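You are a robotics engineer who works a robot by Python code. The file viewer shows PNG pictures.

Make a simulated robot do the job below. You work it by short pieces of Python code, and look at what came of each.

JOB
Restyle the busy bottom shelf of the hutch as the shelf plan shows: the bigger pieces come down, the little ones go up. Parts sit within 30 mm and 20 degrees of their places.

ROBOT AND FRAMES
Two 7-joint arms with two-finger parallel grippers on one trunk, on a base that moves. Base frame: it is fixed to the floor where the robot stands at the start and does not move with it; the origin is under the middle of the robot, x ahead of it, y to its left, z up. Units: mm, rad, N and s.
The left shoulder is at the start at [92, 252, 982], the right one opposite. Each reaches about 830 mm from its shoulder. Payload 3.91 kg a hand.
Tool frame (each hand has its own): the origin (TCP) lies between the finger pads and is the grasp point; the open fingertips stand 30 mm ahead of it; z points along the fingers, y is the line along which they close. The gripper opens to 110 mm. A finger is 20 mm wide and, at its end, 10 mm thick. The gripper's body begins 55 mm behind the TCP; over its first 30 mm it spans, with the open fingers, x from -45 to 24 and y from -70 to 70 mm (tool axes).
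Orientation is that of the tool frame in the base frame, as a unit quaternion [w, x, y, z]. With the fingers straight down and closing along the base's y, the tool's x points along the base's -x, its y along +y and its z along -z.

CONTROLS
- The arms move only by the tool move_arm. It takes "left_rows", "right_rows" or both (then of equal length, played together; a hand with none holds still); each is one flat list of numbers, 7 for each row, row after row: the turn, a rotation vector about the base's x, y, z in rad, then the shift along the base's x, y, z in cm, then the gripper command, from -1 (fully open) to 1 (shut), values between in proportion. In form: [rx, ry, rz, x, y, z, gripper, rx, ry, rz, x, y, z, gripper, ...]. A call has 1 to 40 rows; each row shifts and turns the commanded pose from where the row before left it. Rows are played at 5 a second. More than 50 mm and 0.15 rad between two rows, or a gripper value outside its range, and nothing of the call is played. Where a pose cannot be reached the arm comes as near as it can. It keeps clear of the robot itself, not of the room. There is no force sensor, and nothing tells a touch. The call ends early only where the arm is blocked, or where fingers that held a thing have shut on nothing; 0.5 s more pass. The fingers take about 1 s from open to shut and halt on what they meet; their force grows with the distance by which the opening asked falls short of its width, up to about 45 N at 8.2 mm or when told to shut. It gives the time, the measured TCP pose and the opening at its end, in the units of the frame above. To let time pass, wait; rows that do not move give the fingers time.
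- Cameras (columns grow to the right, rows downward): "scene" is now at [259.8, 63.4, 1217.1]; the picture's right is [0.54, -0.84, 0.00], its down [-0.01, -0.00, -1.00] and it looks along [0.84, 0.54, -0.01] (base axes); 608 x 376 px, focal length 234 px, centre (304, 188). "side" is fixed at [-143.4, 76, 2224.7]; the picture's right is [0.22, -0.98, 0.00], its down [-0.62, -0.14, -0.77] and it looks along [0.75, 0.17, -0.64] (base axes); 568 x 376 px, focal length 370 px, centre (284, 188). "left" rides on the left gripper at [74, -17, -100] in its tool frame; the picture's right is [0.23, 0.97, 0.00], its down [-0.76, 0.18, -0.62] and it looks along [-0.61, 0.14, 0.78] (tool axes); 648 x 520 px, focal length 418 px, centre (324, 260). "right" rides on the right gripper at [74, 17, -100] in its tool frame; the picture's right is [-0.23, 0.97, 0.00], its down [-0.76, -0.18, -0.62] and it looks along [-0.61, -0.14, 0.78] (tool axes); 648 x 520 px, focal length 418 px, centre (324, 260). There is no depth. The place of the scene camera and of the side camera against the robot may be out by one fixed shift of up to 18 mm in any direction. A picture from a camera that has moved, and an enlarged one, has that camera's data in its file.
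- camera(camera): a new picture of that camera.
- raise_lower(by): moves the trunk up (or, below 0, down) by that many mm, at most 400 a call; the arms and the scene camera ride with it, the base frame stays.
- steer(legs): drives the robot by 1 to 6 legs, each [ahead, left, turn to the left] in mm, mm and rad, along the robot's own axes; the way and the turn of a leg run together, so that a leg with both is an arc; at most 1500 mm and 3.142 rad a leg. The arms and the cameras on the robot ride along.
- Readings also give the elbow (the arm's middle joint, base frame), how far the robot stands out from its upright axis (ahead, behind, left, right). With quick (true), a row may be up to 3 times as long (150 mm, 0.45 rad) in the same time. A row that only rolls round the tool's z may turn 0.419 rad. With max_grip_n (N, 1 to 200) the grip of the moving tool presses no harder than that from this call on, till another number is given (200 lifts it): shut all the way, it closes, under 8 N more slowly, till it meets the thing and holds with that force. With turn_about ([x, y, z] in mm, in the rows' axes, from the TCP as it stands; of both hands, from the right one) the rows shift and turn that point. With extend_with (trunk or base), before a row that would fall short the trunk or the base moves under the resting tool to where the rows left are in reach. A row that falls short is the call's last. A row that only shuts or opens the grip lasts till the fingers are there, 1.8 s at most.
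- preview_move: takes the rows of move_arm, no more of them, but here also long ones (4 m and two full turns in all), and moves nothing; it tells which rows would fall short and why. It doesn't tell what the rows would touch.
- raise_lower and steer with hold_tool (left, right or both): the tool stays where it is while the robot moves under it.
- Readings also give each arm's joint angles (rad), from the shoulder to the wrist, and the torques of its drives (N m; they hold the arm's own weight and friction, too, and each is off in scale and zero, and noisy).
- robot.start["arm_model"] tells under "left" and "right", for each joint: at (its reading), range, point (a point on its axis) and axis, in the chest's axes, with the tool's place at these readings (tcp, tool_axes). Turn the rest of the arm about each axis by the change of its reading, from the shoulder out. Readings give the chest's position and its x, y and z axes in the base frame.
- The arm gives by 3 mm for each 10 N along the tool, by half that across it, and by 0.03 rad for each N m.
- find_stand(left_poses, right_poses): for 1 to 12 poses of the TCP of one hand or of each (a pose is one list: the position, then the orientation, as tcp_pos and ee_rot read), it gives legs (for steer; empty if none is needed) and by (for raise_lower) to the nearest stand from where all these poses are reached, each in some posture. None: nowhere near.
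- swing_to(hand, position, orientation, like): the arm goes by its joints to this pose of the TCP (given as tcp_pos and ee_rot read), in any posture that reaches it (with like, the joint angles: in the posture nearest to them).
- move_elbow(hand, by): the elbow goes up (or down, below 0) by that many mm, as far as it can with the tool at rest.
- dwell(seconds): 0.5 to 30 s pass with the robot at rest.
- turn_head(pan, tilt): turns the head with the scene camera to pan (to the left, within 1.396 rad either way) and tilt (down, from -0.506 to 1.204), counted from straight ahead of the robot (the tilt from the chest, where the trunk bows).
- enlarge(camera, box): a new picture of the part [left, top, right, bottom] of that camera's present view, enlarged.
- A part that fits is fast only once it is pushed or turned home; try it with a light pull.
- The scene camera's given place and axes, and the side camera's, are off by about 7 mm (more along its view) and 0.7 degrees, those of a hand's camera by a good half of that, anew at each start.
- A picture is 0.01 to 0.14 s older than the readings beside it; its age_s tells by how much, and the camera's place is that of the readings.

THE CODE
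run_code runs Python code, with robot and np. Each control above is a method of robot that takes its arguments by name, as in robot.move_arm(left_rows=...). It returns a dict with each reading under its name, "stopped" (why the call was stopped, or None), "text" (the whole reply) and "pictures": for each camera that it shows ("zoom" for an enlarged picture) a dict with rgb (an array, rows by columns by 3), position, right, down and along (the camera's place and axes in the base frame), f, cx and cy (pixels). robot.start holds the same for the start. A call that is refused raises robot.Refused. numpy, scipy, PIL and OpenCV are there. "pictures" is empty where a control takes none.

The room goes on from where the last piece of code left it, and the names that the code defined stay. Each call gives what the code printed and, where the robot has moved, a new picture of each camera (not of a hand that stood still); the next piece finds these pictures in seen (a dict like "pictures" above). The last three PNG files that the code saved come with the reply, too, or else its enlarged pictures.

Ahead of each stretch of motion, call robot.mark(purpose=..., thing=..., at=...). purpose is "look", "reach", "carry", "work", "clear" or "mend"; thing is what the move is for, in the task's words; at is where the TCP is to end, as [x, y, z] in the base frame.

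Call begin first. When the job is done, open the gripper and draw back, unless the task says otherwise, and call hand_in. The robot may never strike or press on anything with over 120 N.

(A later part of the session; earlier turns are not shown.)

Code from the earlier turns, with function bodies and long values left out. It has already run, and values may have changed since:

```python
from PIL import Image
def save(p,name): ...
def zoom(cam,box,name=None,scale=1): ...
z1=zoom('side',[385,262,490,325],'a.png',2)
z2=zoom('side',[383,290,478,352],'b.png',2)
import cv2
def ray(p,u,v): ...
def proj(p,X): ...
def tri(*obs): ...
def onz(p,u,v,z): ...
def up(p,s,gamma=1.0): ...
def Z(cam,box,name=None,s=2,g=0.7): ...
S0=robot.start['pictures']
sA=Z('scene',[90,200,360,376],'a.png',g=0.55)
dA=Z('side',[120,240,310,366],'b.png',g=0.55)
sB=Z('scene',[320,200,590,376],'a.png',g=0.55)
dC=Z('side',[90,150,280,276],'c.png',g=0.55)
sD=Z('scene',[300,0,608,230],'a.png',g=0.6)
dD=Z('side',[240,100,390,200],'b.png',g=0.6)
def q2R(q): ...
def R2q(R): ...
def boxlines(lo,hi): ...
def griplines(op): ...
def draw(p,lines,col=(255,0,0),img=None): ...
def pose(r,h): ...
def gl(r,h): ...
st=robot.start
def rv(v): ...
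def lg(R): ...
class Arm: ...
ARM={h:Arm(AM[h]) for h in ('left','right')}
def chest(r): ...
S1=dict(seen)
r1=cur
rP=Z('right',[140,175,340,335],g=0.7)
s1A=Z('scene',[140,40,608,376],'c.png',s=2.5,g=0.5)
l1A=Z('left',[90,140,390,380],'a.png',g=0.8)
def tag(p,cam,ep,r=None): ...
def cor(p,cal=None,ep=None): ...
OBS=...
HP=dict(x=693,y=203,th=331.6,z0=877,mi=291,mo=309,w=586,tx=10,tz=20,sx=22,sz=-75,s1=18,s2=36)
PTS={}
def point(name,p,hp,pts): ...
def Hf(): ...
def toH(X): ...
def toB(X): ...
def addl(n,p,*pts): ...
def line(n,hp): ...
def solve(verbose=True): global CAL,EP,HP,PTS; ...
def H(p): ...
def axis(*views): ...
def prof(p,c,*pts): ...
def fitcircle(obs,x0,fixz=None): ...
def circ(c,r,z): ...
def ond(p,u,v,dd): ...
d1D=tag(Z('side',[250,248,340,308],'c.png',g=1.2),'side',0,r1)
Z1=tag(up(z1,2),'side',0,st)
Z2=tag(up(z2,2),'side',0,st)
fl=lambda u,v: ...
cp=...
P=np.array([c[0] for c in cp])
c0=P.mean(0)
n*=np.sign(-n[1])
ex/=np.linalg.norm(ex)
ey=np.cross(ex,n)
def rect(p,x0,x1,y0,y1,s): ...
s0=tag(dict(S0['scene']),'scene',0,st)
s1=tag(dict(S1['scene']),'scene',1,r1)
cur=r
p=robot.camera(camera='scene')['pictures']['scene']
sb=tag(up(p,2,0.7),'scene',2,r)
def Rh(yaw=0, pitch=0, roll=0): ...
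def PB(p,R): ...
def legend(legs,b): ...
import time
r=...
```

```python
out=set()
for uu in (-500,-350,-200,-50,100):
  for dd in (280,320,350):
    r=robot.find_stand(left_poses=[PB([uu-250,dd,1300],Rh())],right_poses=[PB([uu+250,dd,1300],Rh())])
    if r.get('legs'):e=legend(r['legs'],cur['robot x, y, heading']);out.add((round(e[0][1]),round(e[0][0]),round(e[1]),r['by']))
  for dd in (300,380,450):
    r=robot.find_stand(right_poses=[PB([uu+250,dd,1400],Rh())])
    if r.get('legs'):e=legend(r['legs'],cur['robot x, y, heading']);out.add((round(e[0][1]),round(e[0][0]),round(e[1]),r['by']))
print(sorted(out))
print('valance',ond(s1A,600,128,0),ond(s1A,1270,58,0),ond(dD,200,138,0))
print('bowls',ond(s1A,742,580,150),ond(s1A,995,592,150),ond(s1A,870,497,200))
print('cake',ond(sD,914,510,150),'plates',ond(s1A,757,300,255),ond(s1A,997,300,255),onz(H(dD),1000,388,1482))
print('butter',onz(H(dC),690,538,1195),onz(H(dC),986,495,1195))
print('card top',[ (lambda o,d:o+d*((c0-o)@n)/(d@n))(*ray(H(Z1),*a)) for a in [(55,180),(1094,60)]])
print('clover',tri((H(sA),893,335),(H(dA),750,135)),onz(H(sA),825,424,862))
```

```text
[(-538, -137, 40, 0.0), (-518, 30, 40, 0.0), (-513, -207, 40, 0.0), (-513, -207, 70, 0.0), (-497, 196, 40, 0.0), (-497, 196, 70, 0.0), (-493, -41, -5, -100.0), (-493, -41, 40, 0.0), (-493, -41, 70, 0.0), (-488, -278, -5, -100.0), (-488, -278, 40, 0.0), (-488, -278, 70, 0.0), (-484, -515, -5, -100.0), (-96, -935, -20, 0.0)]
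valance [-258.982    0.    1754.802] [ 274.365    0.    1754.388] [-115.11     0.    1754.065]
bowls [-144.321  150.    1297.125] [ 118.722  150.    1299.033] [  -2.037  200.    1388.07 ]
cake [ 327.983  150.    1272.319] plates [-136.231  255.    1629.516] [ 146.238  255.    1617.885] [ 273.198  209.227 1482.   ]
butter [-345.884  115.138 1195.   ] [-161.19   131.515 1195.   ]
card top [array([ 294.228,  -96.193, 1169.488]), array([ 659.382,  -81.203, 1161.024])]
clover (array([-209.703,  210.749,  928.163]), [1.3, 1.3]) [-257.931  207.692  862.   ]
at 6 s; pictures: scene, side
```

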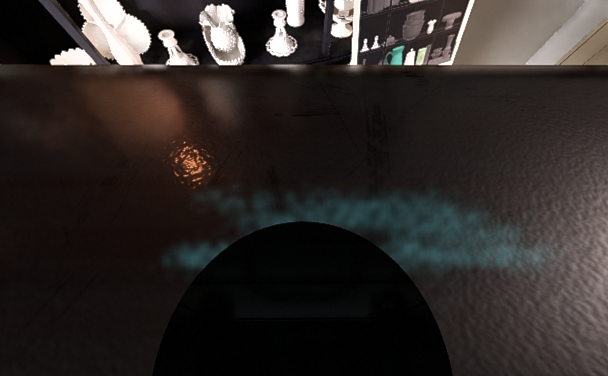

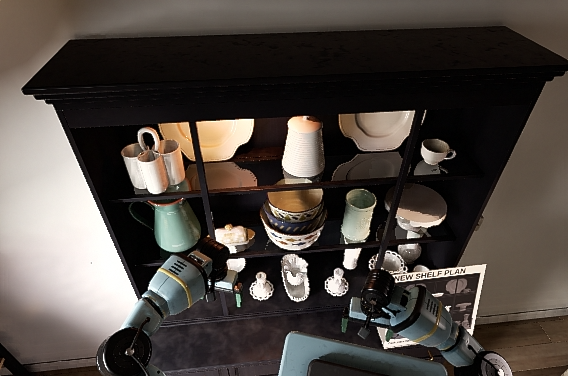

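```python
def crop(p,box,s,g=1):
    q=dict(p);q['rgb']=p['rgb'][box[1]:box[3],box[0]:box[2]];q['cx']=p['cx']-box[0];q['cy']=p['cy']-box[1];return up(q,s,g)
sV=crop(sB,[90,280,370,660],2.6,2.5);save(sV,'a.png')
Image.fromarray(rect(Z2,115,160,-45,0,20)).save('b.png')
print(prof(sB,(1,131),(154,455),(292,455),(175,400),(266,405),(127,358),(317,358)))
print(prof(l1A,(1,131),(151,630),(395,630),(38,720)))
print(prof(d1D,(1,131),(465,355),(685,360),(428,270),(730,205),(515,280),(648,280)))
```

```text
[[-37.7 904.4]
 [ 39.4 914.3]
 [-25.7 937.5]
 [ 25.2 940.4]
 [-53.3 960.8]
 [ 52.7 971.6]]
[[ 34.3 926.5]
 [-35.4 886.7]
 [ 49.4 977.2]]
[[-37.9 903. ]
 [ 38.  906.5]
 [-50.9 950.4]
 [ 49.5 992.9]
 [-21.3 944.6]
 [ 23.8 948.4]]
at 6 s; pictures: a.png, b.png
```

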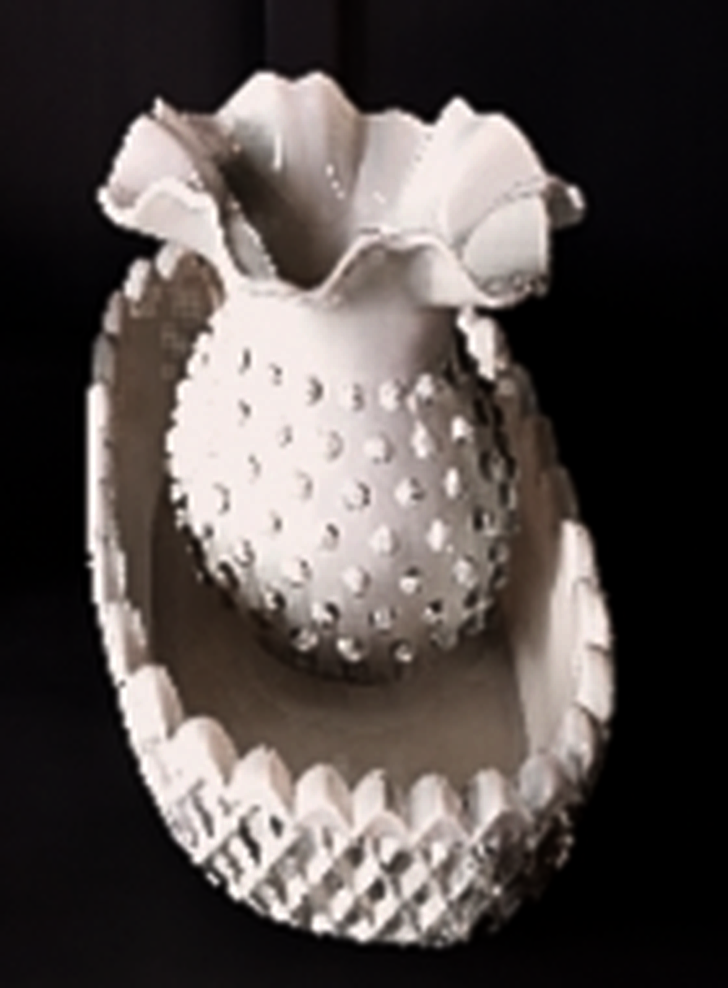

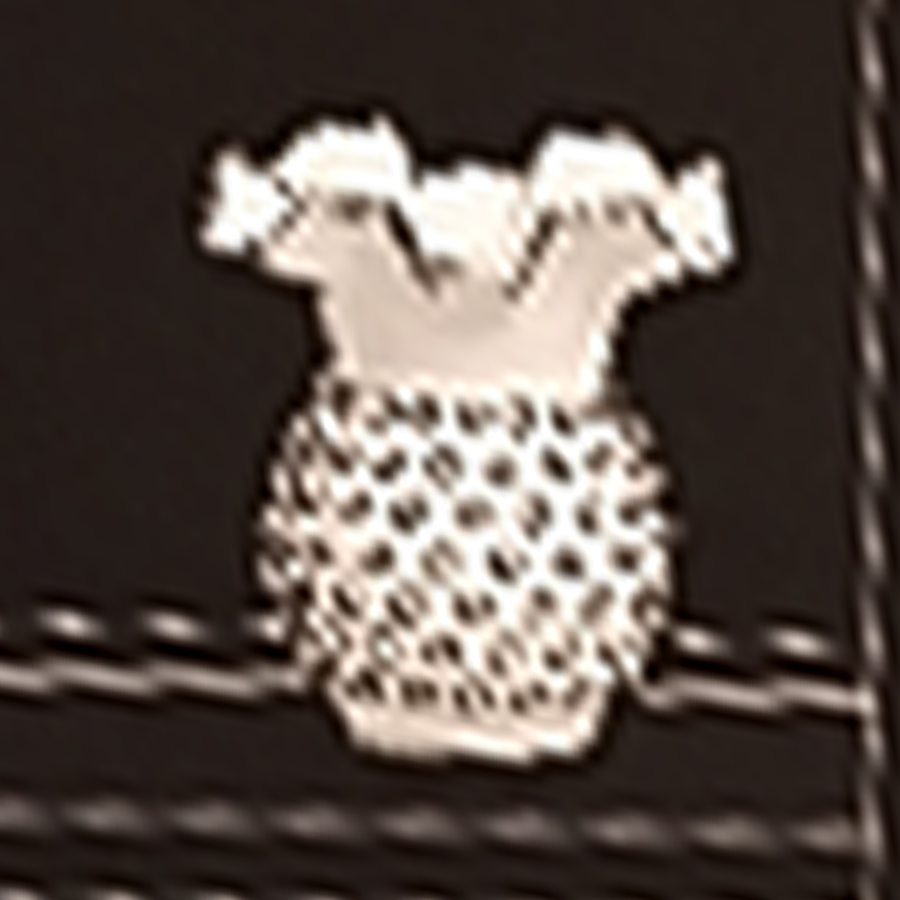

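```python
Z0,Z1_,Z2_=862.4,1172.1,1481.5
BOX={'counter':([-640,-195,0],[680,300,838]),'bottom':([-615,-15,838],[630,300,Z0]),'mid':([-594,45,1156],[610,300,Z1_]),'top':([-594,45,1465],[610,300,Z2_]),
'valance':([-615,-5,1754],[630,300,2000]),'mullL':([-310,0,860],[-292,20,1760]),'mullR':([292,0,860],[310,20,1760]),'wallL':([-613,0,838],[-594,300,1760]),'back':([-613,265,838],[630,300,1760]),
'card1':([296,-195,838],[670,-30,920]),'card2':([295,-173,920],[670,-100,1000]),'card3':([294,-149,1000],[670,-90,1085]),'card4':([293,-123,1085],[670,-75,1171]),
'butter':([-348,84,1172],[-160,170,1255]),'clover':([-390,205,862],[-208,270,1030]),'plateL':([-420,208,1482],[-135,270,1755]),'plateR':([145,208,1482],[430,270,1755]),'caddy':([-540,50,1482],[-370,190,1670])}
CYL={'bud':(-285,136,[(862,26),(910,31),(950,22),(1000,12),(1088,18)]),'tall':(264.6,198,[(862,32),(926,32),(990,38),(1036,47)]),
'bowls':(-8,150,[(1172,70),(1220,108),(1300,126),(1390,103)]),'cake':(455,150,[(1172,50),(1245,50),(1250,122),(1285,122)]),'compote':(398,110,[(862,45),(930,85),(985,65)]),
'mug':(-519,67,[(862,40),(950,40)]),'cups':(-417,140,[(862,30),(935,56)]),
'cL':(-148.5,105.5,[(862,53),(868,53),(900,24),(913,18),(938,20),(950,16),(964,22)]),'cR':(177,90.4,[(862,53),(868,53),(900,24),(913,18),(938,20),(950,16),(964,22)]),
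'vase':(1,131,[(867,24),(904,38.5),(927,30),(937,25),(951,29),(957,50),(975,50)]),'crock':(225,119,[(1172,56),(1188,56),(1192,51),(1322,51),(1326,56),(1343,56)]),
'jar':(17.5,155,[(1482,72),(1629,51),(1634,55),(1641,55),(1660,14),(1684,14)]),'pitcher':(-443,143,[(1172,53),(1200,78),(1220,82),(1350,53),(1375,53),(1422,75)])}
BOX['dish']=([-55,18,862],[53,258,904])
def sdf(P,skip=()):
    out={}
    for k,(lo,hi) in BOX.items():
        if k in skip:continue
        q=np.maximum(np.array(lo)-P,P-np.array(hi));out[k]=np.linalg.norm(np.maximum(q,0),axis=1)+np.minimum(q.max(1),0)
    for k,(u,d,pr) in CYL.items():
        if k in skip:continue
        pr=np.array(pr,float);zs=np.arange(pr[0,0],pr[-1,0]+.1,3);rs=np.interp(zs,pr[:,0],pr[:,1]);rr=np.hypot(P[:,0]-u,P[:,1]-d)
        e=rr[:,None]-rs;dz=np.maximum(np.abs(P[:,2:3]-zs)-1.5,0)
        out[k]=np.where(dz==0,e,np.hypot(np.maximum(e,0),dz)).min(1)
    return out
def boxpts(lo,hi,stp=12):
    return np.vstack([np.linspace(l[0],l[1],max(2,int(np.linalg.norm(l[1]-l[0])/stp)+1)) for l in boxlines(lo,hi)])
def handpts(h,op):
    o=op/2;parts={}
    parts['finger']=(np.vstack([boxpts([-10,o,0],[10,o+10,26]),boxpts([-10,-o-10,0],[10,-o,26]),boxpts([-11,o,-75],[11,o+15,0]),boxpts([-11,-o-15,-75],[11,-o,0])]),0)
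    parts['body']=(boxpts([-45,-54,-110],[24,54,-60]),0)
    parts['flange']=(np.array([[0,0,-125.],[0,0,-150]]),42)
    parts['cam']=(np.array([[84,-20 if h=='left' else 20,-113.]]),26)
    return parts
def armpts(h,q,ch,op):
    t,R,P,A=ARM[h].fk(q,ch);parts={k:(p@R.T+t,r_) for k,(p,r_) in handpts(h,op).items()}
    w=P[5];f=P[4]-w;f/=np.linalg.norm(f)
    parts['wrist']=(np.array([w+A[5]*s for s in(-25,0,25)]),42)
    parts['fore']=(np.array([w+f*s for s in(85,110,140,170)]),57);parts['fore2']=(np.array([w+f*s for s in(210,250)]),48)
    parts['elbow']=(np.array([P[3],(P[3]+P[1])/2]),72)
    return parts
def clear(parts,skip=(),n=3):
    P=np.vstack([p for p,_ in parts.values()]);rr=np.concatenate([np.full(len(p),r_) for p,r_ in parts.values()]);nm=sum([[k]*len(p) for k,(p,_) in parts.items()],[])
    res={}
    for k,d in sdf(P,skip).items():
        i=np.argmin(d-rr);res[k]=(round(float(d[i]-rr[i]),1),nm[i])
    return res
def chestH(r):
    t,R=chest(r);return toH(t),Hf()[1].T@R
def poseH(r,h):
    t,R=pose(r,h);return toH(t),Hf()[1].T@R
def chestAt(u0,d0,hd=0,r=None):
    r=cur if r is None else r
    t,R=chest(r);b=r['robot x, y, heading'];Rb=rv([0,0,b[2]]);Rn=rv([0,0,np.pi/2+np.radians(hd)])
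    return Rn@Rb.T@(t-[b[0],b[1],0])+[u0,d0,0],Rn@Rb.T@R
def interp(wps,stp=25,ang=0.12):
    out=[]
    for (p0,R0),(p1,R1) in zip(wps[:-1],wps[1:]):
        p0=np.array(p0,float);p1=np.array(p1,float);w=lg(R1@R0.T);n=int(max(1,np.ceil(np.linalg.norm(p1-p0)/stp),np.ceil(np.linalg.norm(w)/ang)))
        out+=[(p0+(p1-p0)*i/n,rv(w*i/n)@R0) for i in range(1,n+1)]
    return out
def sim(h,q,ch,poses,op=110,skip=(),mid=0.02):
    worst={};mm=np.full(7,9.);em=0;Q=[]
    for i,(p,R) in enumerate(poses):
        q,e=ARM[h].ik(p,R,ch,q,mid=mid,it=30);em=max(em,e);mm=np.minimum(mm,ARM[h].margin(q));Q.append(q)
        for k,v in clear(armpts(h,q,ch,op),skip).items():
            if k not in worst or v[0]<worst[k][0]:worst[k]=v+(i,)
    return np.array(Q),em,mm,sorted([(v[0],k,v[1],v[2]) for k,v in worst.items()])[:5]
def branches(h,p,R,ch,n=60):
    rng=np.random.default_rng(0);S=[]
    for i in range(n):
        q,e=ARM[h].ik(np.array(p,float),R,ch,rng.uniform(*ARM[h].rng.T),mid=0.3)
        if e<1e-3:
            q,e=ARM[h].ik(np.array(p,float),R,ch,q,mid=0.5)
            if all(np.abs(q-s).max()>0.4 for s in S):S.append(q)
    return S
chA=chestAt(-25,-510)
WR=[([165,-90,1280],Rh(-15)),([222,109,1280],Rh(-15)),([180,-45,1290],Rh(-15)),([165,-45,985],Rh(-6)),([182,120,975],Rh(-6)),([165,-10,975],Rh(-6)),([20,10,970],Rh(8,17)),([2,120,939],Rh(8,17)),([2,120,990],Rh(8,17)),([20,-20,1010],Rh(8,17)),([190,-30,1270],Rh(-10,17)),([215,135,1245],Rh(-10,17))]
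WL=[([10,-100,1020],Rh(-35,20)),([177,90,943],Rh(-35,20)),([100,-20,1020],Rh(-35,20)),([-230,-90,1100],Rh(0,20)),([-230,-90,1280],Rh(0,20)),([-256,145,1255],Rh(15,20)),([-230,-90,1280],Rh(0,20)),([80,-90,1000],Rh(-10,20)),([127,105,943],Rh(-10,20))]
for h,W in(('right',WR),('left',WL)):
    print(h,cur[h+'_joint angles'])
    for q in branches(h,*W[0],chA):
        Q,em,mm,w=sim(h,q,chA,interp(W),skip=('crock','cR','vase'))
        print(q.round(2),ARM[h].fk(q,chA)[2][3].round(),round(em,3),mm.round(2),np.abs(np.diff(Q,axis=0)).sum().round(1),[x for x in w if x[1].startswith('card')][:1])
```

```text
right [1.96, 0.218, -1.216, 1.485, -1.395, 1.976, -1.799]
left [-0.258, 2.316, 0.511, 1.574, 2.229, -1.513, 0.342]
[ 1.15  0.46 -1.54  2.19 -0.15 -1.15 -1.87] [-400. -235. 1067.] 0.093 [1.11 0.13 1.   0.   2.19 0.   0.4 ] 27.4 []
[ 0.02 -0.37 -0.45  2.19  0.03 -1.03  2.68] [-145. -514.  941.] 0.353 [1.1  0.   1.99 0.   2.32 0.   0.  ] 20.9 []
at 6 s; pictures: none, as the robot has not moved
```

```python
chA=chestAt(-30,-535,-8)
WR[0]=([175,-65,1280],Rh(-15))
WL=[([30,-100,1020],Rh(-35,20)),([177,90,943],Rh(-35,20)),([100,-20,1020],Rh(-35,20)),([-180,-100,1050],Rh(-25,20))]
for h,W in(('right',WR),('left',WL)):
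    print(h,cur[h+'_joint angles'])
    for q in branches(h,*W[0],chA):
        Q,em,mm,w=sim(h,q,chA,interp(W),skip=('crock','cR','vase'))
        print(q.round(2),ARM[h].fk(q,chA)[2][3].round(),round(em,3),mm.round(2),np.abs(np.diff(Q,axis=0)).sum().round(1),w)
        if h=='right' and em<0.01:print(np.c_[Q,[ARM[h].fk(q,chA)[2][3].round() for q in Q]][::4].round(2))
```

```text
right [1.96, 0.218, -1.216, 1.485, -1.395, 1.976, -1.799]
[ 1.57  0.59 -1.25  2.3  -0.04 -1.79 -1.84] [ 421. -288. 1199.] 0.0 [1.23 0.43 1.15 0.27 2.02 0.28 1.06] 18.3 [(-20.2, 'card2', 'fore', 34), (-5.2, 'card3', 'fore', 34), (9.5, 'dish', 'body', 51), (20.8, 'mullR', 'finger', 4), (23.1, 'tall', 'finger', 34)]
[[   1.57    0.6    -1.25    2.23   -0.04   -1.72   -1.83  424.   -289.   1201.  ]
 [   1.6     0.58   -1.27    1.92   -0.02   -1.44   -1.82  418.   -284.   1207.  ]
 [   1.62    0.54   -1.28    1.74   -0.02   -1.3    -1.81  408.   -276.   1213.  ]
 [   1.62    0.6    -1.28    2.08    0.     -1.58   -1.81  425.   -288.   1215.  ]
 [   1.54    0.63   -1.35    2.24   -0.1    -1.68   -1.75  430.   -296.   1191.  ]
 [   1.31    0.65   -1.41    2.2    -0.36   -1.56   -1.68  432.   -321.   1126.  ]
 [   1.05    0.64   -1.4     2.07   -0.61   -1.38   -1.6   424.   -358.   1064.  ]
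 [   0.89    0.58   -1.32    1.84   -0.79   -1.16   -1.5   403.   -379.   1025.  ]
 [   0.96    0.43   -1.22    1.47   -0.78   -0.93   -1.44  363.   -341.   1028.  ]
 [   0.94    0.41   -1.19    1.45   -0.8    -0.9    -1.45  357.   -342.   1023.  ]
 [   0.78    0.51   -1.17    1.78   -0.84   -1.05   -1.56  383.   -394.   1000.  ]
 [   0.88    0.35   -1.23    1.74   -0.52   -1.04   -1.8   338.   -351.   1005.  ]
 [   1.03    0.19   -1.3     1.46   -0.34   -0.93   -1.81  290.   -304.   1031.  ]
 [   1.15    0.04   -1.33    1.1    -0.3    -0.75   -1.74  245.   -273.   1062.  ]
 [   1.18    0.18   -1.38    1.45   -0.21   -0.96   -1.78  291.   -276.   1069.  ]
 [   1.11    0.33   -1.42    1.86   -0.25   -1.22   -1.79  336.   -303.   1054.  ]
 [   1.23    0.43   -1.33    2.04   -0.08   -1.4    -1.85  371.   -294.   1094.  ]
 [   1.41    0.53   -1.26    2.14    0.13   -1.54   -1.86  404.   -288.   1152.  ]
 [   1.64    0.64   -1.23    2.16    0.36   -1.61   -1.85  434.   -295.   1220.  ]
 [   1.72    0.62   -1.31    1.9     0.4    -1.4    -1.87  429.   -289.   1243.  ]
 [   1.74    0.49   -1.37    1.49    0.4    -1.13   -1.94  392.   -264.   1245.  ]]
[ 0.82 -0.09 -0.46  2.3   2.61  1.47  0.29] [ 210. -331.  994.] 0.0 [1.47 0.18 1.69 0.27 0.   0.32 1.64] 20.4 [(9.5, 'dish', 'body', 51), (20.8, 'mullR', 'finger', 4), (23.1, 'tall', 'finger', 34), (26.9, 'mid', 'cam', 54), (30.3, 'card2', 'fore', 34)]
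[[   0.84   -0.07   -0.43    2.23    2.64    1.42    0.31  215.   -325.    999.  ]
 [   0.96   -0.03   -0.35    1.92    2.72    1.22    0.39  235.   -298.   1027.  ]
 [   1.04   -0.02   -0.33    1.74    2.75    1.11    0.43  242.   -283.   1047.  ]
 [   0.92   -0.04   -0.39    2.08    2.7     1.34    0.36  230.   -307.   1017.  ]
 [   0.74   -0.01   -0.47    2.24    2.64    1.34    0.39  231.   -352.    977.  ]
 [   0.53    0.13   -0.54    2.2     2.57    1.11    0.61  268.   -420.    942.  ]
 [   0.39    0.24   -0.6     2.07    2.41    0.88    0.89  295.   -470.    930.  ]
 [   0.38    0.25   -0.62    1.84    2.23    0.7     1.14  297.   -475.    929.  ]
 [   0.61    0.16   -0.61    1.47    2.21    0.57    1.26  280.   -398.    954.  ]
 [   0.62    0.15   -0.6     1.45    2.19    0.56    1.27  276.   -396.    955.  ]
 [   0.41    0.24   -0.64    1.78    2.2     0.69    1.2   296.   -465.    932.  ]
 [   0.57    0.17   -0.82    1.74    2.56    0.84    0.94  274.   -413.    946.  ]
 [   0.74    0.03   -0.86    1.46    2.71    0.79    0.88  234.   -361.    971.  ]
 [   0.89   -0.1    -0.82    1.1     2.7     0.63    0.93  199.   -317.   1008.  ]
 [   0.81   -0.01   -0.83    1.45    2.8     0.83    0.8   225.   -340.    987.  ]
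 [   0.62    0.1    -0.85    1.86    2.76    1.03    0.74  252.   -398.    950.  ]
 [   0.67    0.09   -0.71    2.04    2.84    1.26    0.6   255.   -380.    961.  ]
 [   0.72   -0.06   -0.48    2.14    2.86    1.46    0.33  213.   -357.    974.  ]
 [   0.9    -0.17   -0.3     2.16    2.84    1.65    0.15  190.   -309.   1017.  ]
 [   1.     -0.21   -0.17    1.9     2.85    1.47    0.1   183.   -287.   1044.  ]
 [   1.14   -0.22   -0.07    1.49    2.86    1.19    0.12  186.   -262.   1082.  ]]
[-0.9   2.57  1.2   2.29 -2.84  1.71  1.9 ] [ 414. -310. 1372.] 0.745 [0.   0.   1.12 0.25 0.   0.32 0.98] 13.4 [(-25.1, 'card4', 'fore', 34), (-7.5, 'mullR', 'finger', 34), (19.2, 'cake', 'finger', 7), (22.2, 'mid', 'cam', 34), (32.4, 'card3', 'finger', 39)]
[-0.9   2.57  1.2   2.3   0.3  -1.71 -1.24] [ 414. -310. 1372.] 0.728 [0.   0.   1.12 0.27 2.2  0.33 1.31] 15.8 [(-21.3, 'card3', 'wrist', 34), (-14.1, 'card4', 'wrist', 34), (-8.3, 'mullR', 'finger', 35), (14.8, 'card2', 'body', 38), (35.3, 'cake', 'finger', 80)]
[ 2.2   0.59 -1.9   2.3  -2.86  1.72  1.87] [ 417. -307. 1362.] 0.249 [0.54 0.15 0.   0.27 0.   0.26 0.36] 20.1 [(16.6, 'dish', 'body', 51), (20.8, 'mullR', 'finger', 4), (23.0, 'mid', 'cam', 54), (32.6, 'tall', 'finger', 34), (32.9, 'bowls', 'finger', 80)]
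left [-0.258, 2.316, 0.511, 1.574, 2.229, -1.513, 0.342]
[ 1.11  0.51 -1.47  2.18 -0.17 -1.21 -1.85] [-379. -219. 1063.] 0.002 [1.69 0.33 1.05 0.   2.7  0.85 1.15] 7.1 [(33.4, 'dish', 'body', 8), (56.6, 'mid', 'cam', 13), (58.8, 'bottom', 'body', 10), (64.5, 'mullR', 'finger', 10), (71.9, 'compote', 'finger', 10)]
[ 0.06 -0.4  -0.37  2.18 -0.04 -0.99  2.73] [-142. -511.  943.] 0.046 [1.23 0.   2.19 0.   2.51 0.74 0.  ] 7.7 [(28.9, 'dish', 'body', 10), (56.6, 'mid', 'cam', 13), (57.3, 'bottom', 'body', 10), (72.0, 'mullR', 'finger', 10), (79.9, 'compote', 'finger', 10)]
at 6 s; pictures: none, as the robot has not moved
```

```python
WR=[([160,-65,1280],Rh(-20)),([221,110,1280],Rh(-20)),([165,-45,1290],Rh(-20)),([150,-45,985],Rh(-12)),([181,120,975],Rh(-12)),([150,-10,975],Rh(-12)),([10,10,970],Rh(3,17)),([2,120,939],Rh(3,17)),([2,120,990],Rh(3,17)),([20,-20,1010],Rh(3,17)),([180,-30,1270],Rh(-12,17)),([215,135,1245],Rh(-12,17))]
WL=[([-20,-110,1030],Rh(-35,20)),([177,90,943],Rh(-35,20)),([100,-20,1020],Rh(-35,20)),([-230,-100,1050],Rh(-35,20))]
SA=(-125,-515,-17);chA=chestAt(*SA);QR={}
for h,W in(('right',WR),('left',WL)):
    print(h)
    for q in branches(h,*W[0],chA):
        Q,em,mm,w=sim(h,q,chA,interp(W),skip=('crock','cR','vase'))
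        print(q.round(2),ARM[h].fk(q,chA)[2][3].round(),round(em,3),mm.round(2),np.abs(np.diff(Q,axis=0)).sum().round(1),w)
        if abs(q[4])<1 and .5<q[0]<2:QR[h]=q
ch=chestH(cur)
for h in QR:
    q0=np.array(cur[h+'_joint angles'])
    for s in np.linspace(0,1,9):
        q=q0+(QR[h]-q0)*s;t,R,P,A=ARM[h].fk(q,ch);print(h,t.round(),R[:,2].round(2),P[3].round(),min((v[0],k) for k,v in clear(armpts(h,q,ch,110)).items()))
```

```text
right
[ 1.6   0.66 -1.28  2.26  0.01 -1.64 -1.8 ] [ 374. -356. 1209.] 0.0 [1.21 0.46 1.12 0.32 2.01 0.43 0.97] 18.7 [(9.5, 'dish', 'body', 51), (26.9, 'mullR', 'finger', 5), (27.1, 'mid', 'cam', 54), (29.1, 'card2', 'fore', 34), (29.8, 'tall', 'finger', 34)]
[ 0.84 -0.02 -0.41  2.26  2.75  1.42  0.31] [ 167. -349.  999.] 0.239 [1.49 0.   1.62 0.32 0.   0.43 1.57] 24.4 [(9.5, 'dish', 'body', 51), (26.9, 'mullR', 'finger', 5), (27.2, 'mid', 'cam', 54), (29.8, 'tall', 'finger', 34), (31.1, 'bowls', 'finger', 79)]
[-0.78  2.57  1.04  2.26 -2.85  1.53  2.  ] [ 346. -378. 1400.] 0.731 [0.   0.   1.03 0.33 0.   0.45 1.02] 13.1 [(-4.4, 'mullR', 'finger', 6), (12.2, 'card4', 'fore', 34), (35.2, 'bowls', 'finger', 78), (35.8, 'cake', 'finger', 80), (36.5, 'mid', 'finger', 68)]
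[-0.78  2.57  1.04  2.26  0.29 -1.53 -1.14] [ 346. -378. 1400.] 0.711 [0.   0.   1.14 0.32 2.26 0.46 1.23] 16.1 [(-8.0, 'mullR', 'finger', 33), (7.4, 'card4', 'body', 34), (8.7, 'card3', 'wrist', 34), (32.7, 'card2', 'body', 36), (35.2, 'bowls', 'finger', 78)]
[ 2.34  0.59 -2.07  2.26 -2.86  1.54  1.97] [ 350. -377. 1393.] 0.278 [0.42 0.15 0.   0.32 0.   0.34 0.39] 21.2 [(18.0, 'mid', 'cam', 54), (20.9, 'dish', 'body', 51), (26.9, 'mullR', 'finger', 5), (31.4, 'bowls', 'finger', 80), (34.0, 'tall', 'finger', 34)]
left
[ 0.98  0.46 -1.38  2.26 -0.26 -1.44 -1.91] [-412. -171. 1031.] 0.112 [1.08 0.23 1.11 0.   2.51 0.62 0.  ] 12.8 [(32.3, 'dish', 'body', 9), (32.3, 'mullL', 'finger', 32), (56.6, 'mid', 'cam', 14), (58.8, 'bottom', 'body', 11), (64.5, 'mullR', 'finger', 11)]
[ 0.39  0.17 -0.83  2.26  2.77  1.22  0.57] [-370. -329.  925.] 0.422 [1.13 0.1  0.3  0.   0.   0.69 1.15] 19.2 [(32.3, 'dish', 'body', 9), (32.3, 'mullL', 'finger', 32), (56.6, 'mid', 'cam', 14), (58.8, 'bottom', 'body', 11), (64.5, 'mullR', 'finger', 11)]
[-0.03 -0.4  -0.46  2.26 -0.29 -0.96  2.91] [-237. -501.  946.] 0.163 [1.15 0.   2.12 0.   2.31 0.67 0.  ] 9.6 [(16.1, 'dish', 'body', 11), (32.3, 'mullL', 'finger', 32), (53.3, 'bottom', 'body', 11), (53.7, 'mid', 'cam', 14), (77.7, 'counter', 'body', 11)]
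right [ 127. -330. 1258.] [-0.  0. -1.] [ 347. -507. 1322.] (249.1, 'card4')
right [  52. -330. 1256.] [-0.45  0.06 -0.89] [ 364. -513. 1307.] (263.9, 'card4')
right [  -6. -337. 1290.] [-0.8   0.08 -0.6 ] [ 380. -520. 1291.] (288.7, 'card4')
right [ -30. -337. 1343.] [-0.97  0.16 -0.2 ] [ 395. -529. 1276.] (284.4, 'card4')
right [ -15. -322. 1394.] [-0.93  0.33  0.18] [ 410. -539. 1262.] (281.1, 'card4')
right [  35. -294. 1419.] [-0.7   0.57  0.43] [ 424. -550. 1247.] (284.0, 'card4')
right [ 106. -268. 1404.] [-0.36  0.81  0.46] [ 437. -563. 1234.] (263.1, 'mullR')
right [ 185. -263. 1352.] [0.02 0.96 0.29] [ 449. -578. 1221.] (220.8, 'card4')
right [ 259. -293. 1280.] [0.38 0.92 0.  ] [ 460. -593. 1209.] (176.0, 'card4')
left [-281. -175. 1259.] [ 0.  0. -1.] [-457. -429. 1448.] (115.0, 'mullL')
left [-407. -173. 1198.] [-0.13  0.05 -0.99] [-522. -458. 1401.] (151.9, 'mullL')
left [-481. -191. 1112.] [-0.23  0.05 -0.97] [-565. -479. 1334.] (152.7, 'wallL')
left [-490. -207. 1018.] [-0.28  0.07 -0.96] [-582. -487. 1257.] (152.6, 'counter')
left [-437. -212.  937.] [-0.28  0.17 -0.94] [-571. -480. 1179.] (80.3, 'counter')
left [-331. -210.  890.] [-0.21  0.34 -0.92] [-534. -460. 1110.] (35.1, 'counter')
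left [-191. -216.  892.] [-0.02  0.55 -0.83] [-475. -431. 1060.] (32.1, 'counter')
left [ -45. -251.  943.] [ 0.26  0.72 -0.65] [-401. -400. 1033.] (75.3, 'counter')
left [  77. -330. 1030.] [ 0.57  0.75 -0.34] [-317. -373. 1031.] (190.7, 'counter')
at 6 s; pictures: none, as the robot has not moved
```

```python
def swingtest(h,q1,ch):
    q0=np.array(cur[h+'_joint angles']);T=np.array([ARM[h].fk(q0+(q1-q0)*s,ch)[0] for s in np.linspace(0,1,21)])
    a,b=T[0],T[-1];s=np.clip((T-a)@(b-a)/((b-a)@(b-a)),0,1);dev=np.linalg.norm(T-a-s[:,None]*(b-a),axis=1).max()
    c=min(min((v[0],k) for k,v in clear(armpts(h,q0+(q1-q0)*s,ch,110)).items()) for s in np.linspace(0,1,11))
    return round(dev),round(min(a[2],b[2])-T[:,2].min()),c
for p,R in [([-20,-110,1030],Rh(-35,20)),([-80,-110,1000],Rh(-35,30)),([-100,-100,1120],Rh(-35,20)),([-100,-110,1000],Rh(-35,45)),([-150,-100,1000],Rh(-25,25)),([-50,-110,1180],Rh(-35,20))]:
    q,e=ARM['left'].ik(np.array(p,float),R,chA,QR['left'],mid=.3);print(p,q,round(e,3),ARM['left'].fk(q,chA)[2][3].round(),swingtest('left',q,ch))
print(swingtest('right',QR['right'],ch))
```

```text
[-20, -110, 1030] [ 0.996  0.463 -1.397  2.261 -0.258 -1.445 -1.896] 0.0 [-412. -168. 1034.] (356, 144, (32.9, 'counter'))
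[-80, -110, 1000] [ 1.022  0.654 -1.423  2.365 -0.066 -1.425 -1.862] 0.0 [-471. -167. 1059.] (329, 97, (47.0, 'counter'))
[-100, -100, 1120] [ 0.678  0.431 -0.771  2.513 -0.034 -1.511 -2.442] 0.037 [-428. -229.  981.] (297, 165, (87.5, 'counter'))
[-100, -110, 1000] [ 1.292  0.698 -1.525  2.376  0.373 -1.464 -1.789] 0.0 [-472. -131. 1123.] (290, 65, (78.5, 'counter'))
[-150, -100, 1000] [ 0.763  0.791 -1.252  2.457 -0.289 -1.444 -1.864] 0.0 [-526. -219. 1037.] (326, 89, (54.8, 'counter'))
[-50, -110, 1180] [ 1.648  0.538 -1.473  2.475  0.316 -1.649 -1.649] 0.0 [-413.  -93. 1215.] (240, 149, (115.0, 'mullL'))
(196, 6, (176.0, 'card4'))
at 6 s; pictures: none, as the robot has not moved
```

```python
def rep(r):
    global cur
    cur=r
    print('t',r['time'],'stopped',r['stopped'],'base',toH(list(r['robot x, y, heading'][:2])+[0])[:2].round(1),round(np.degrees(r['robot x, y, heading'][2]-HP['th']/1000),2),'trunk',r['trunk travel left (down, up)'])
    for h in('left','right'):
        t,R=poseH(r,h);z=R[:,2];yaw=np.degrees(np.arctan2(-z[0],z[1]));pit=np.degrees(np.arcsin(-z[2]));ro=np.degrees(lg(Rh(yaw,pit).T@R)[2])
        print(' ',h,t.round(1),np.round([yaw,pit,ro],1),'op',r[h+'_opening'],'q',np.round(r[h+'_joint angles'],2),'elb',toH(r[h+'_elbow']).round())
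    ex=[l for l in r['text'].split('\n') if l.split(':')[0] not in st.keys()]
    if ex:print(ex)
def mark(purpose,thing,p):robot.mark(purpose=purpose,thing=thing,at=[round(float(x),1) for x in toB(p)])
def swing(h,q):
    t,R,_,_=ARM[h].fk(q,chestH(cur));P=PB(t,R)
    rep(robot.swing_to(hand=h,position=P[:3],orientation=P[3:],like=[float(x) for x in q]))
mark('reach','green crock',[221,110,1280])
cur=robot.turn_head(pan=0.12,tilt=0.3)
swing('right',QR['right'])
mark('reach','right candlestick',[177,90,943])
try:swing('left',QR['left'])
except robot.Refused as e:print('refused',e)
```

```text
t 12.9 stopped None base [ -45.4 -730. ] -19.54 trunk [-500.0, 14.0]
  left [-279.7 -176.9 1259.5] [-64.6  89.8 135. ] op 110.1 q [-0.26  2.32  0.51  1.57  2.23 -1.51  0.34] elb [-457. -427. 1448.]
  right [ 258.6 -293.  1281.4] [-22.5  -0.2   0. ] op 109.9 q [ 2.02  0.68 -1.74  2.26  0.16 -1.6  -1.44] elb [ 464. -603. 1315.]
t 18.7 stopped None base [ -45.4 -730. ] -19.54 trunk [-500.0, 14.0]
  left [  77.4 -331.3 1031.2] [-37.4  19.8   0. ] op 110.1 q [ 0.97  0.46 -1.39  2.26 -0.27 -1.44 -1.91] elb [-316. -377. 1035.]
  right [ 258.5 -292.7 1281. ] [-22.3  -0.1   0. ] op 109.9 q [ 2.02  0.68 -1.74  2.26  0.16 -1.6  -1.44] elb [ 463. -606. 1315.]
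at 19 s; pictures: scene, right, left, side
```

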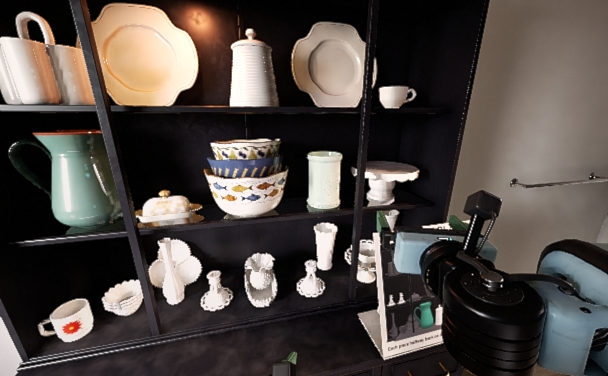

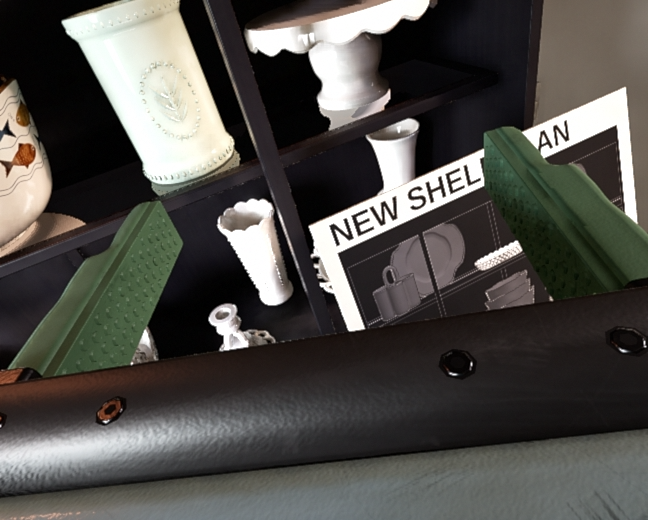

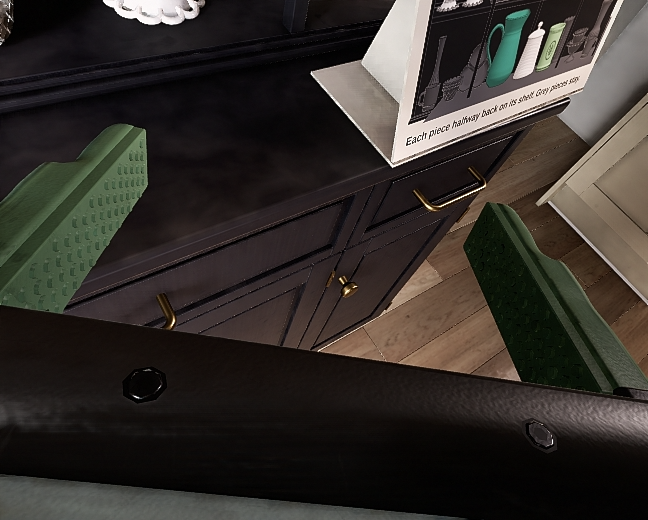

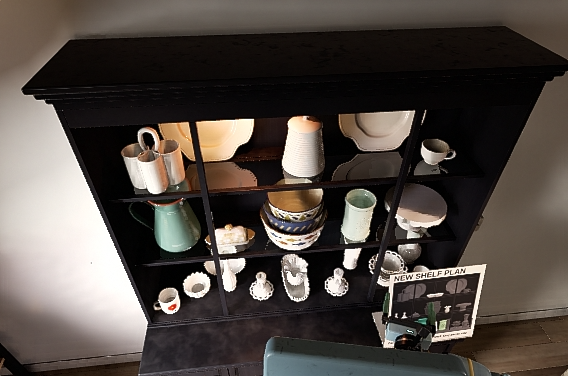

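```python
EPN=[10]
def G(cam,box=None,name=None,s=2,g=0.7):
    if box is None:p=up(robot.camera(camera=cam)['pictures'][cam],s,g)
    else:p=Z(cam,box,None,s,g)
    tag(p,cam,0 if cam=='side' else cur['time'],cur)
    if name:save(p,name)
    return p
REF=G('side',[100,100,500,365],s=2)
r2=G('right',[40,0,480,352],'a.png');l2=G('left',[90,0,510,337],'b.png',g=.6);s2=G('scene',[0,110,430,376],'c.png',s=2.5,g=.6)
```

```text
at 19 s; pictures: a.png, b.png, c.png
```

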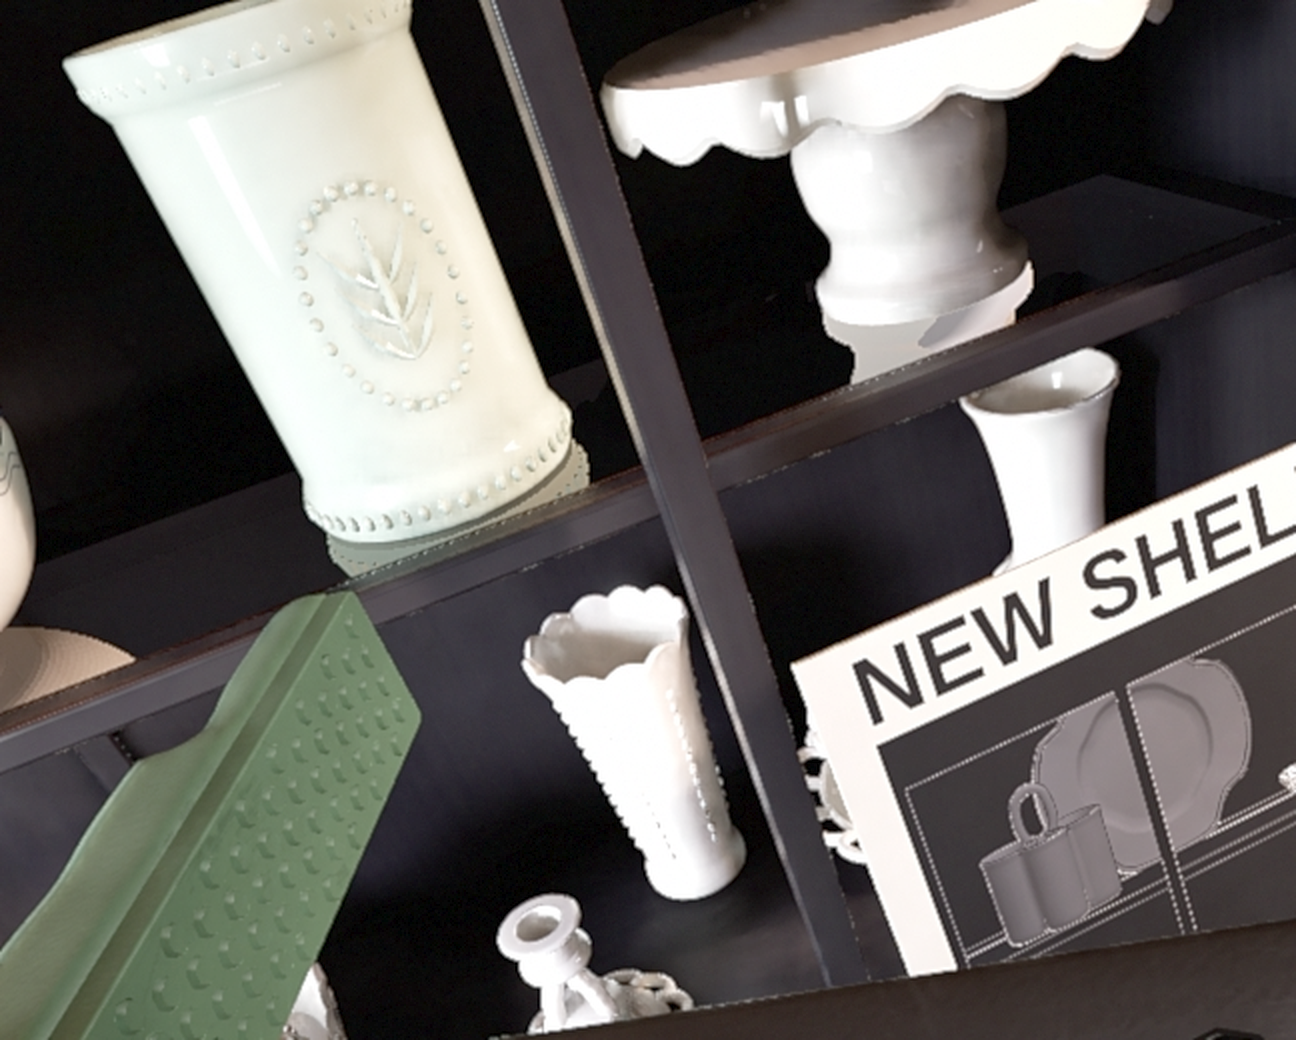

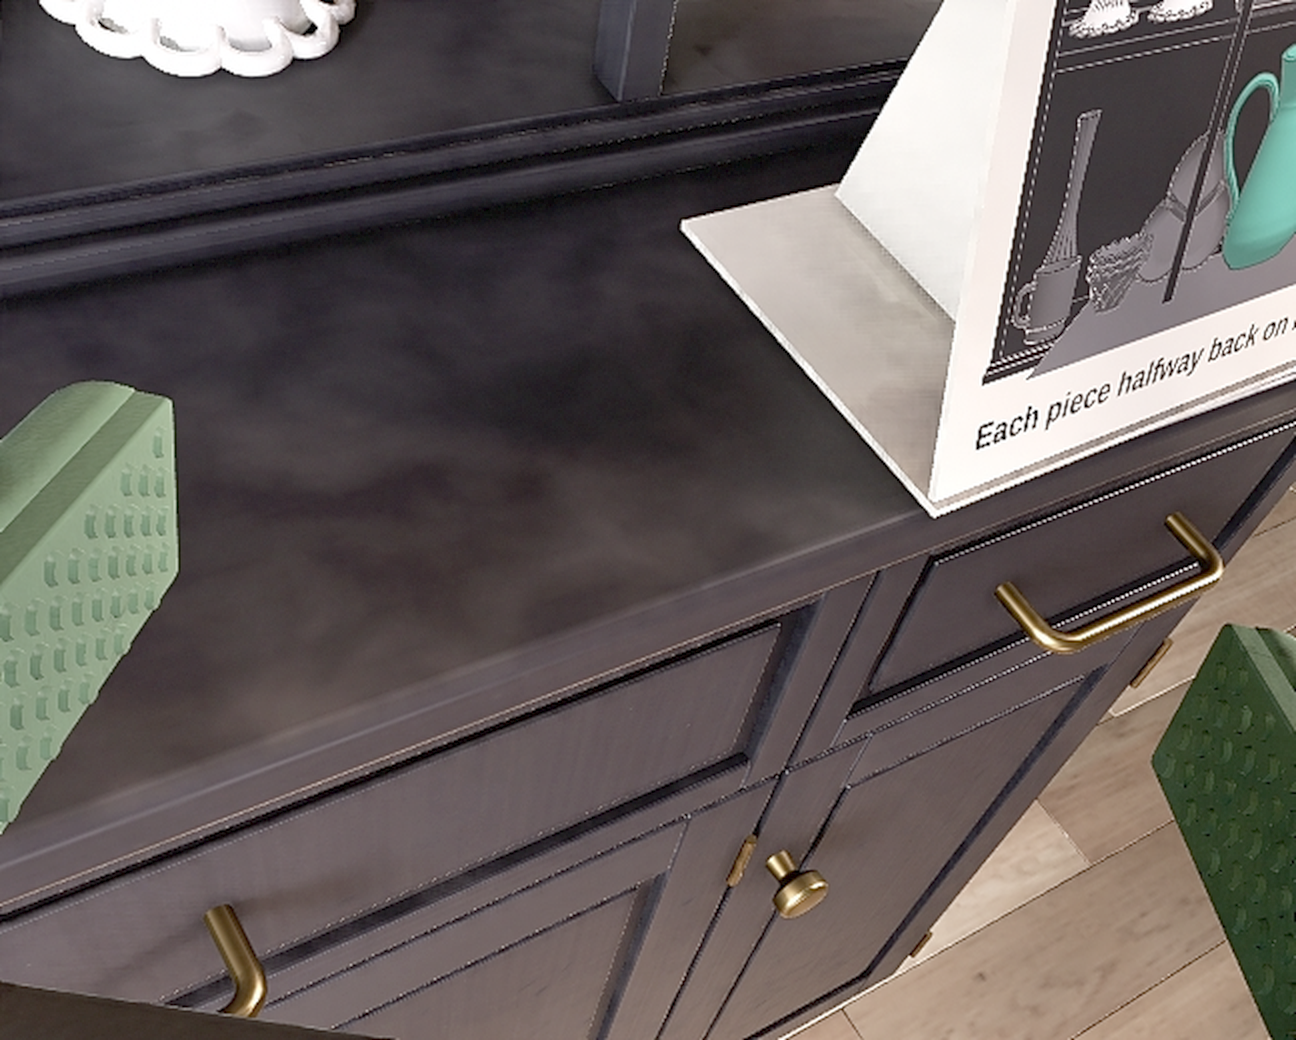

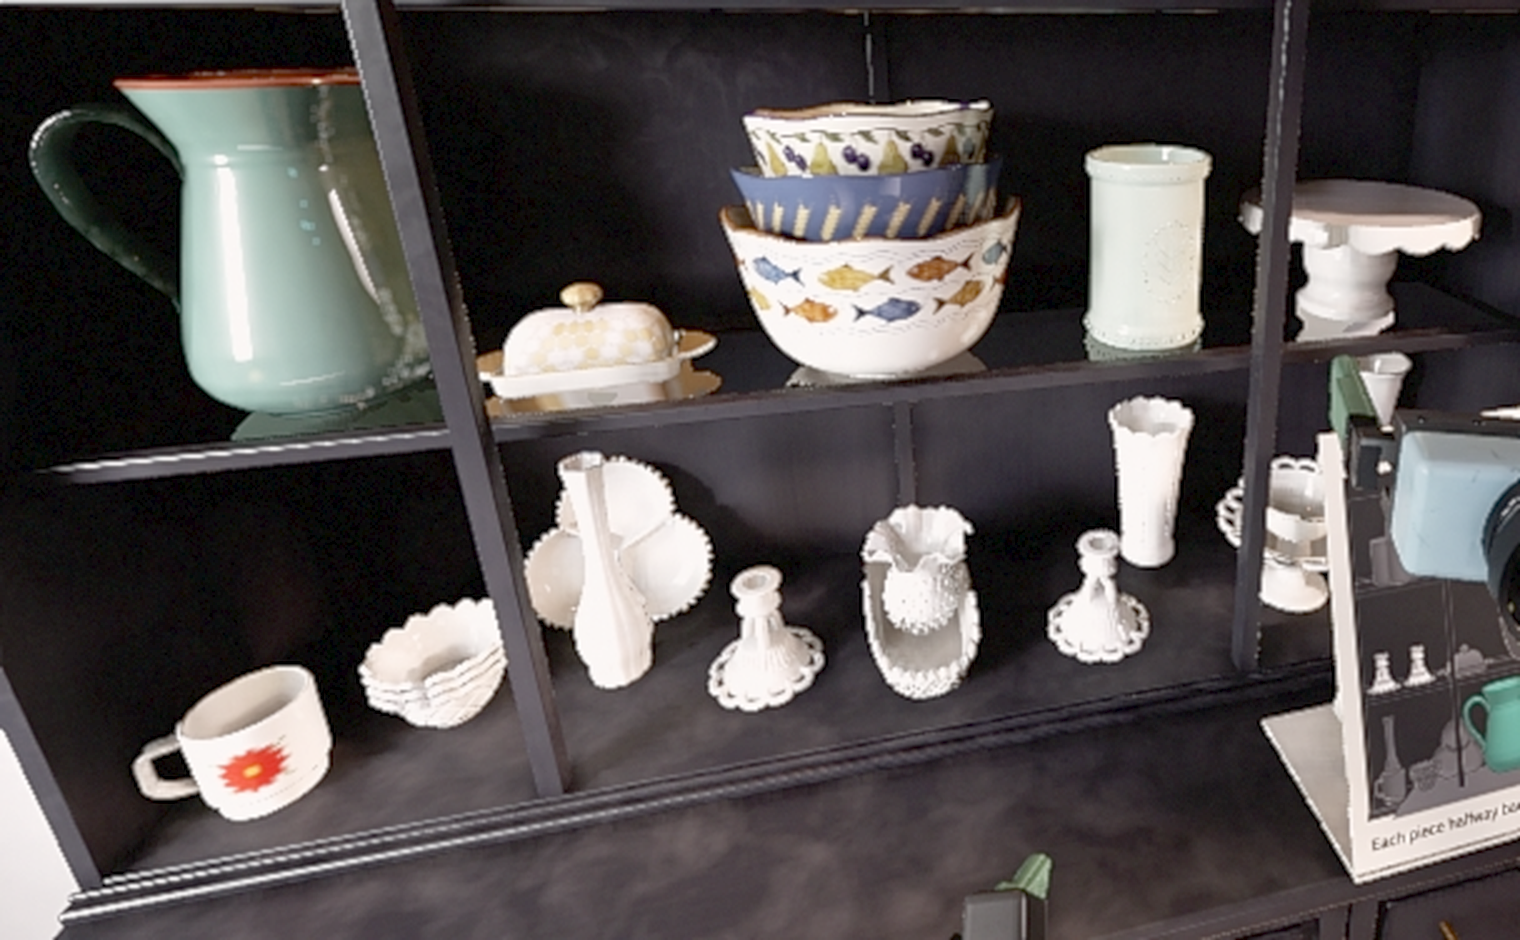

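```python
OBS+=[('cR',r2,539,927),('cardT',r2,792,664),('cardT',Z1,55,180),('cardT',s2,1318,434),
('card1',l2,681,222),('card0',l2,935,517),('h3',l2,1001,588),('hR',l2,218,911),('k3',l2,777,858),('@mRl',l2,619,103),('@mRr',l2,661,96),
('cR',s2,1099,541),('cL',s2,756,581),('bud',s2,581,461),('butter',s2,582,294),('flower',s2,252,771),('@mLl',s2,539,798),('@mLr',s2,563,795),('@wl',s2,101,885),('card1',s2,1260,720),('card0',s2,1357,882),('@mRl',s2,1240,672),('@mRr',s2,1257,670)]
addl('mRr',r2,(563,5),(868,975));addl('b1',r2,(10,769),(520,570),(840,456));addl('b1',s2,(250,469),(900,402));addl('mLl',s2,(372,120))
solve()
for n_ in PTS:print(n_,toH(PTS[n_]))
print('crock',prof(r2,(225,119),(115,125),(412,40),(200,285),(478,210),(297,468),(545,372)))
def drive(u0,d0,hd,**k):
    x,y,th=cur['robot x, y, heading'];g=toB([u0,d0,0]);t=np.radians(hd)+HP['th']/1000-th
    d=np.array([[np.cos(th),np.sin(th)],[-np.sin(th),np.cos(th)]])@(g[:2]-[x,y])
    V=np.eye(2) if abs(t)<1e-6 else np.array([[np.sin(t),np.cos(t)-1],[1-np.cos(t),np.sin(t)]])/t
    a=np.linalg.solve(V,d);rep(robot.steer(legs=[[float(a[0]),float(a[1]),float(t)]],**k))
mark('reach','right candlestick',[177,90,943])
drive(*SA)
```

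```text
rms 0.6504355059297503
{'scene': array([ 1.826, 16.368, -3.758,  2.402,  7.504,  2.819]), 'side': array([-2.399,  6.064,  1.623, -1.797, -1.063, -7.435]), 'left': array([ 0.201, -0.493, 10.068,  1.221,  1.041,  2.256]), 'right': array([ 2.721,  3.919,  3.279,  0.581, -1.349, -4.471])}
{'x': 698.4, 'y': 201.5, 'th': 341.1, 'z0': 858.9, 'mi': 291.4, 'mo': 309.2, 'w': 593.3, 'tx': 9.8, 'tz': 29.1, 'sx': 23.0, 'sz': -65.2, 's1': 25.4, 's2': 46.0, 'ty': 1.0, 'ds': 45.5, 'z1': 1167.8, 'z2': 1477.1, 't': 14.6}
cR side 0 [0.804 2.05 ]
@wl left 1 [0.422 2.367]
#left tip + + scene 0 [-2.186  1.112]
@wl scene 18.7 [ 0.695 -2.595]
mRr side (610, 745) 3.5258192589750688
b2 scene (10, 257) 3.526372639641496
b2 scene (990, 145) 4.069421768913954
t1 side (350, 684) 2.9842255100567
b1 right (840, 456) 5.100215093411427
bud [-284.433  137.162 1083.476]
butter [-255.773  127.059 1239.24 ]
cL [-148.106  106.237  959.81 ]
cR [176.85   90.061 959.51 ]
card0 [ 302.82  -192.856  835.887]
card1 [298.025 -39.855 837.527]
cardT [ 299.042  -87.727 1154.74 ]
flower [-507.931   29.149  908.1  ]
h3 [ 409.733 -172.672  726.399]
hL [ -48.992 -174.303  731.038]
hR [  61.301 -174.552  731.023]
k1 [ -21.278 -177.938  541.772]
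k2 [  34.388 -178.043  540.4  ]
k3 [ 340.629 -178.436  541.741]
crock [[ -49.6 1317.8]
 [  50.7 1316. ]
 [ -49.7 1265.9]
 [  50.9 1260.1]
 [ -49.9 1195.8]
 [  52.7 1197.4]]
t 21.0 stopped None base [-120.9 -509.8] -17.02 trunk [-500.0, 14.0]
  left [ -17.1 -110.3 1029.8] [-35.  20.   0.] op 110.1 q [ 0.97  0.46 -1.38  2.26 -0.27 -1.44 -1.91] elb [-410. -170. 1034.]
  right [ 162.9  -64.4 1279.3] [-20.1  -0.2  -0.1] op 109.9 q [ 2.02  0.68 -1.74  2.26  0.16 -1.6  -1.44] elb [ 379. -369. 1317.]
at 21 s; pictures: scene, right, left, side
```

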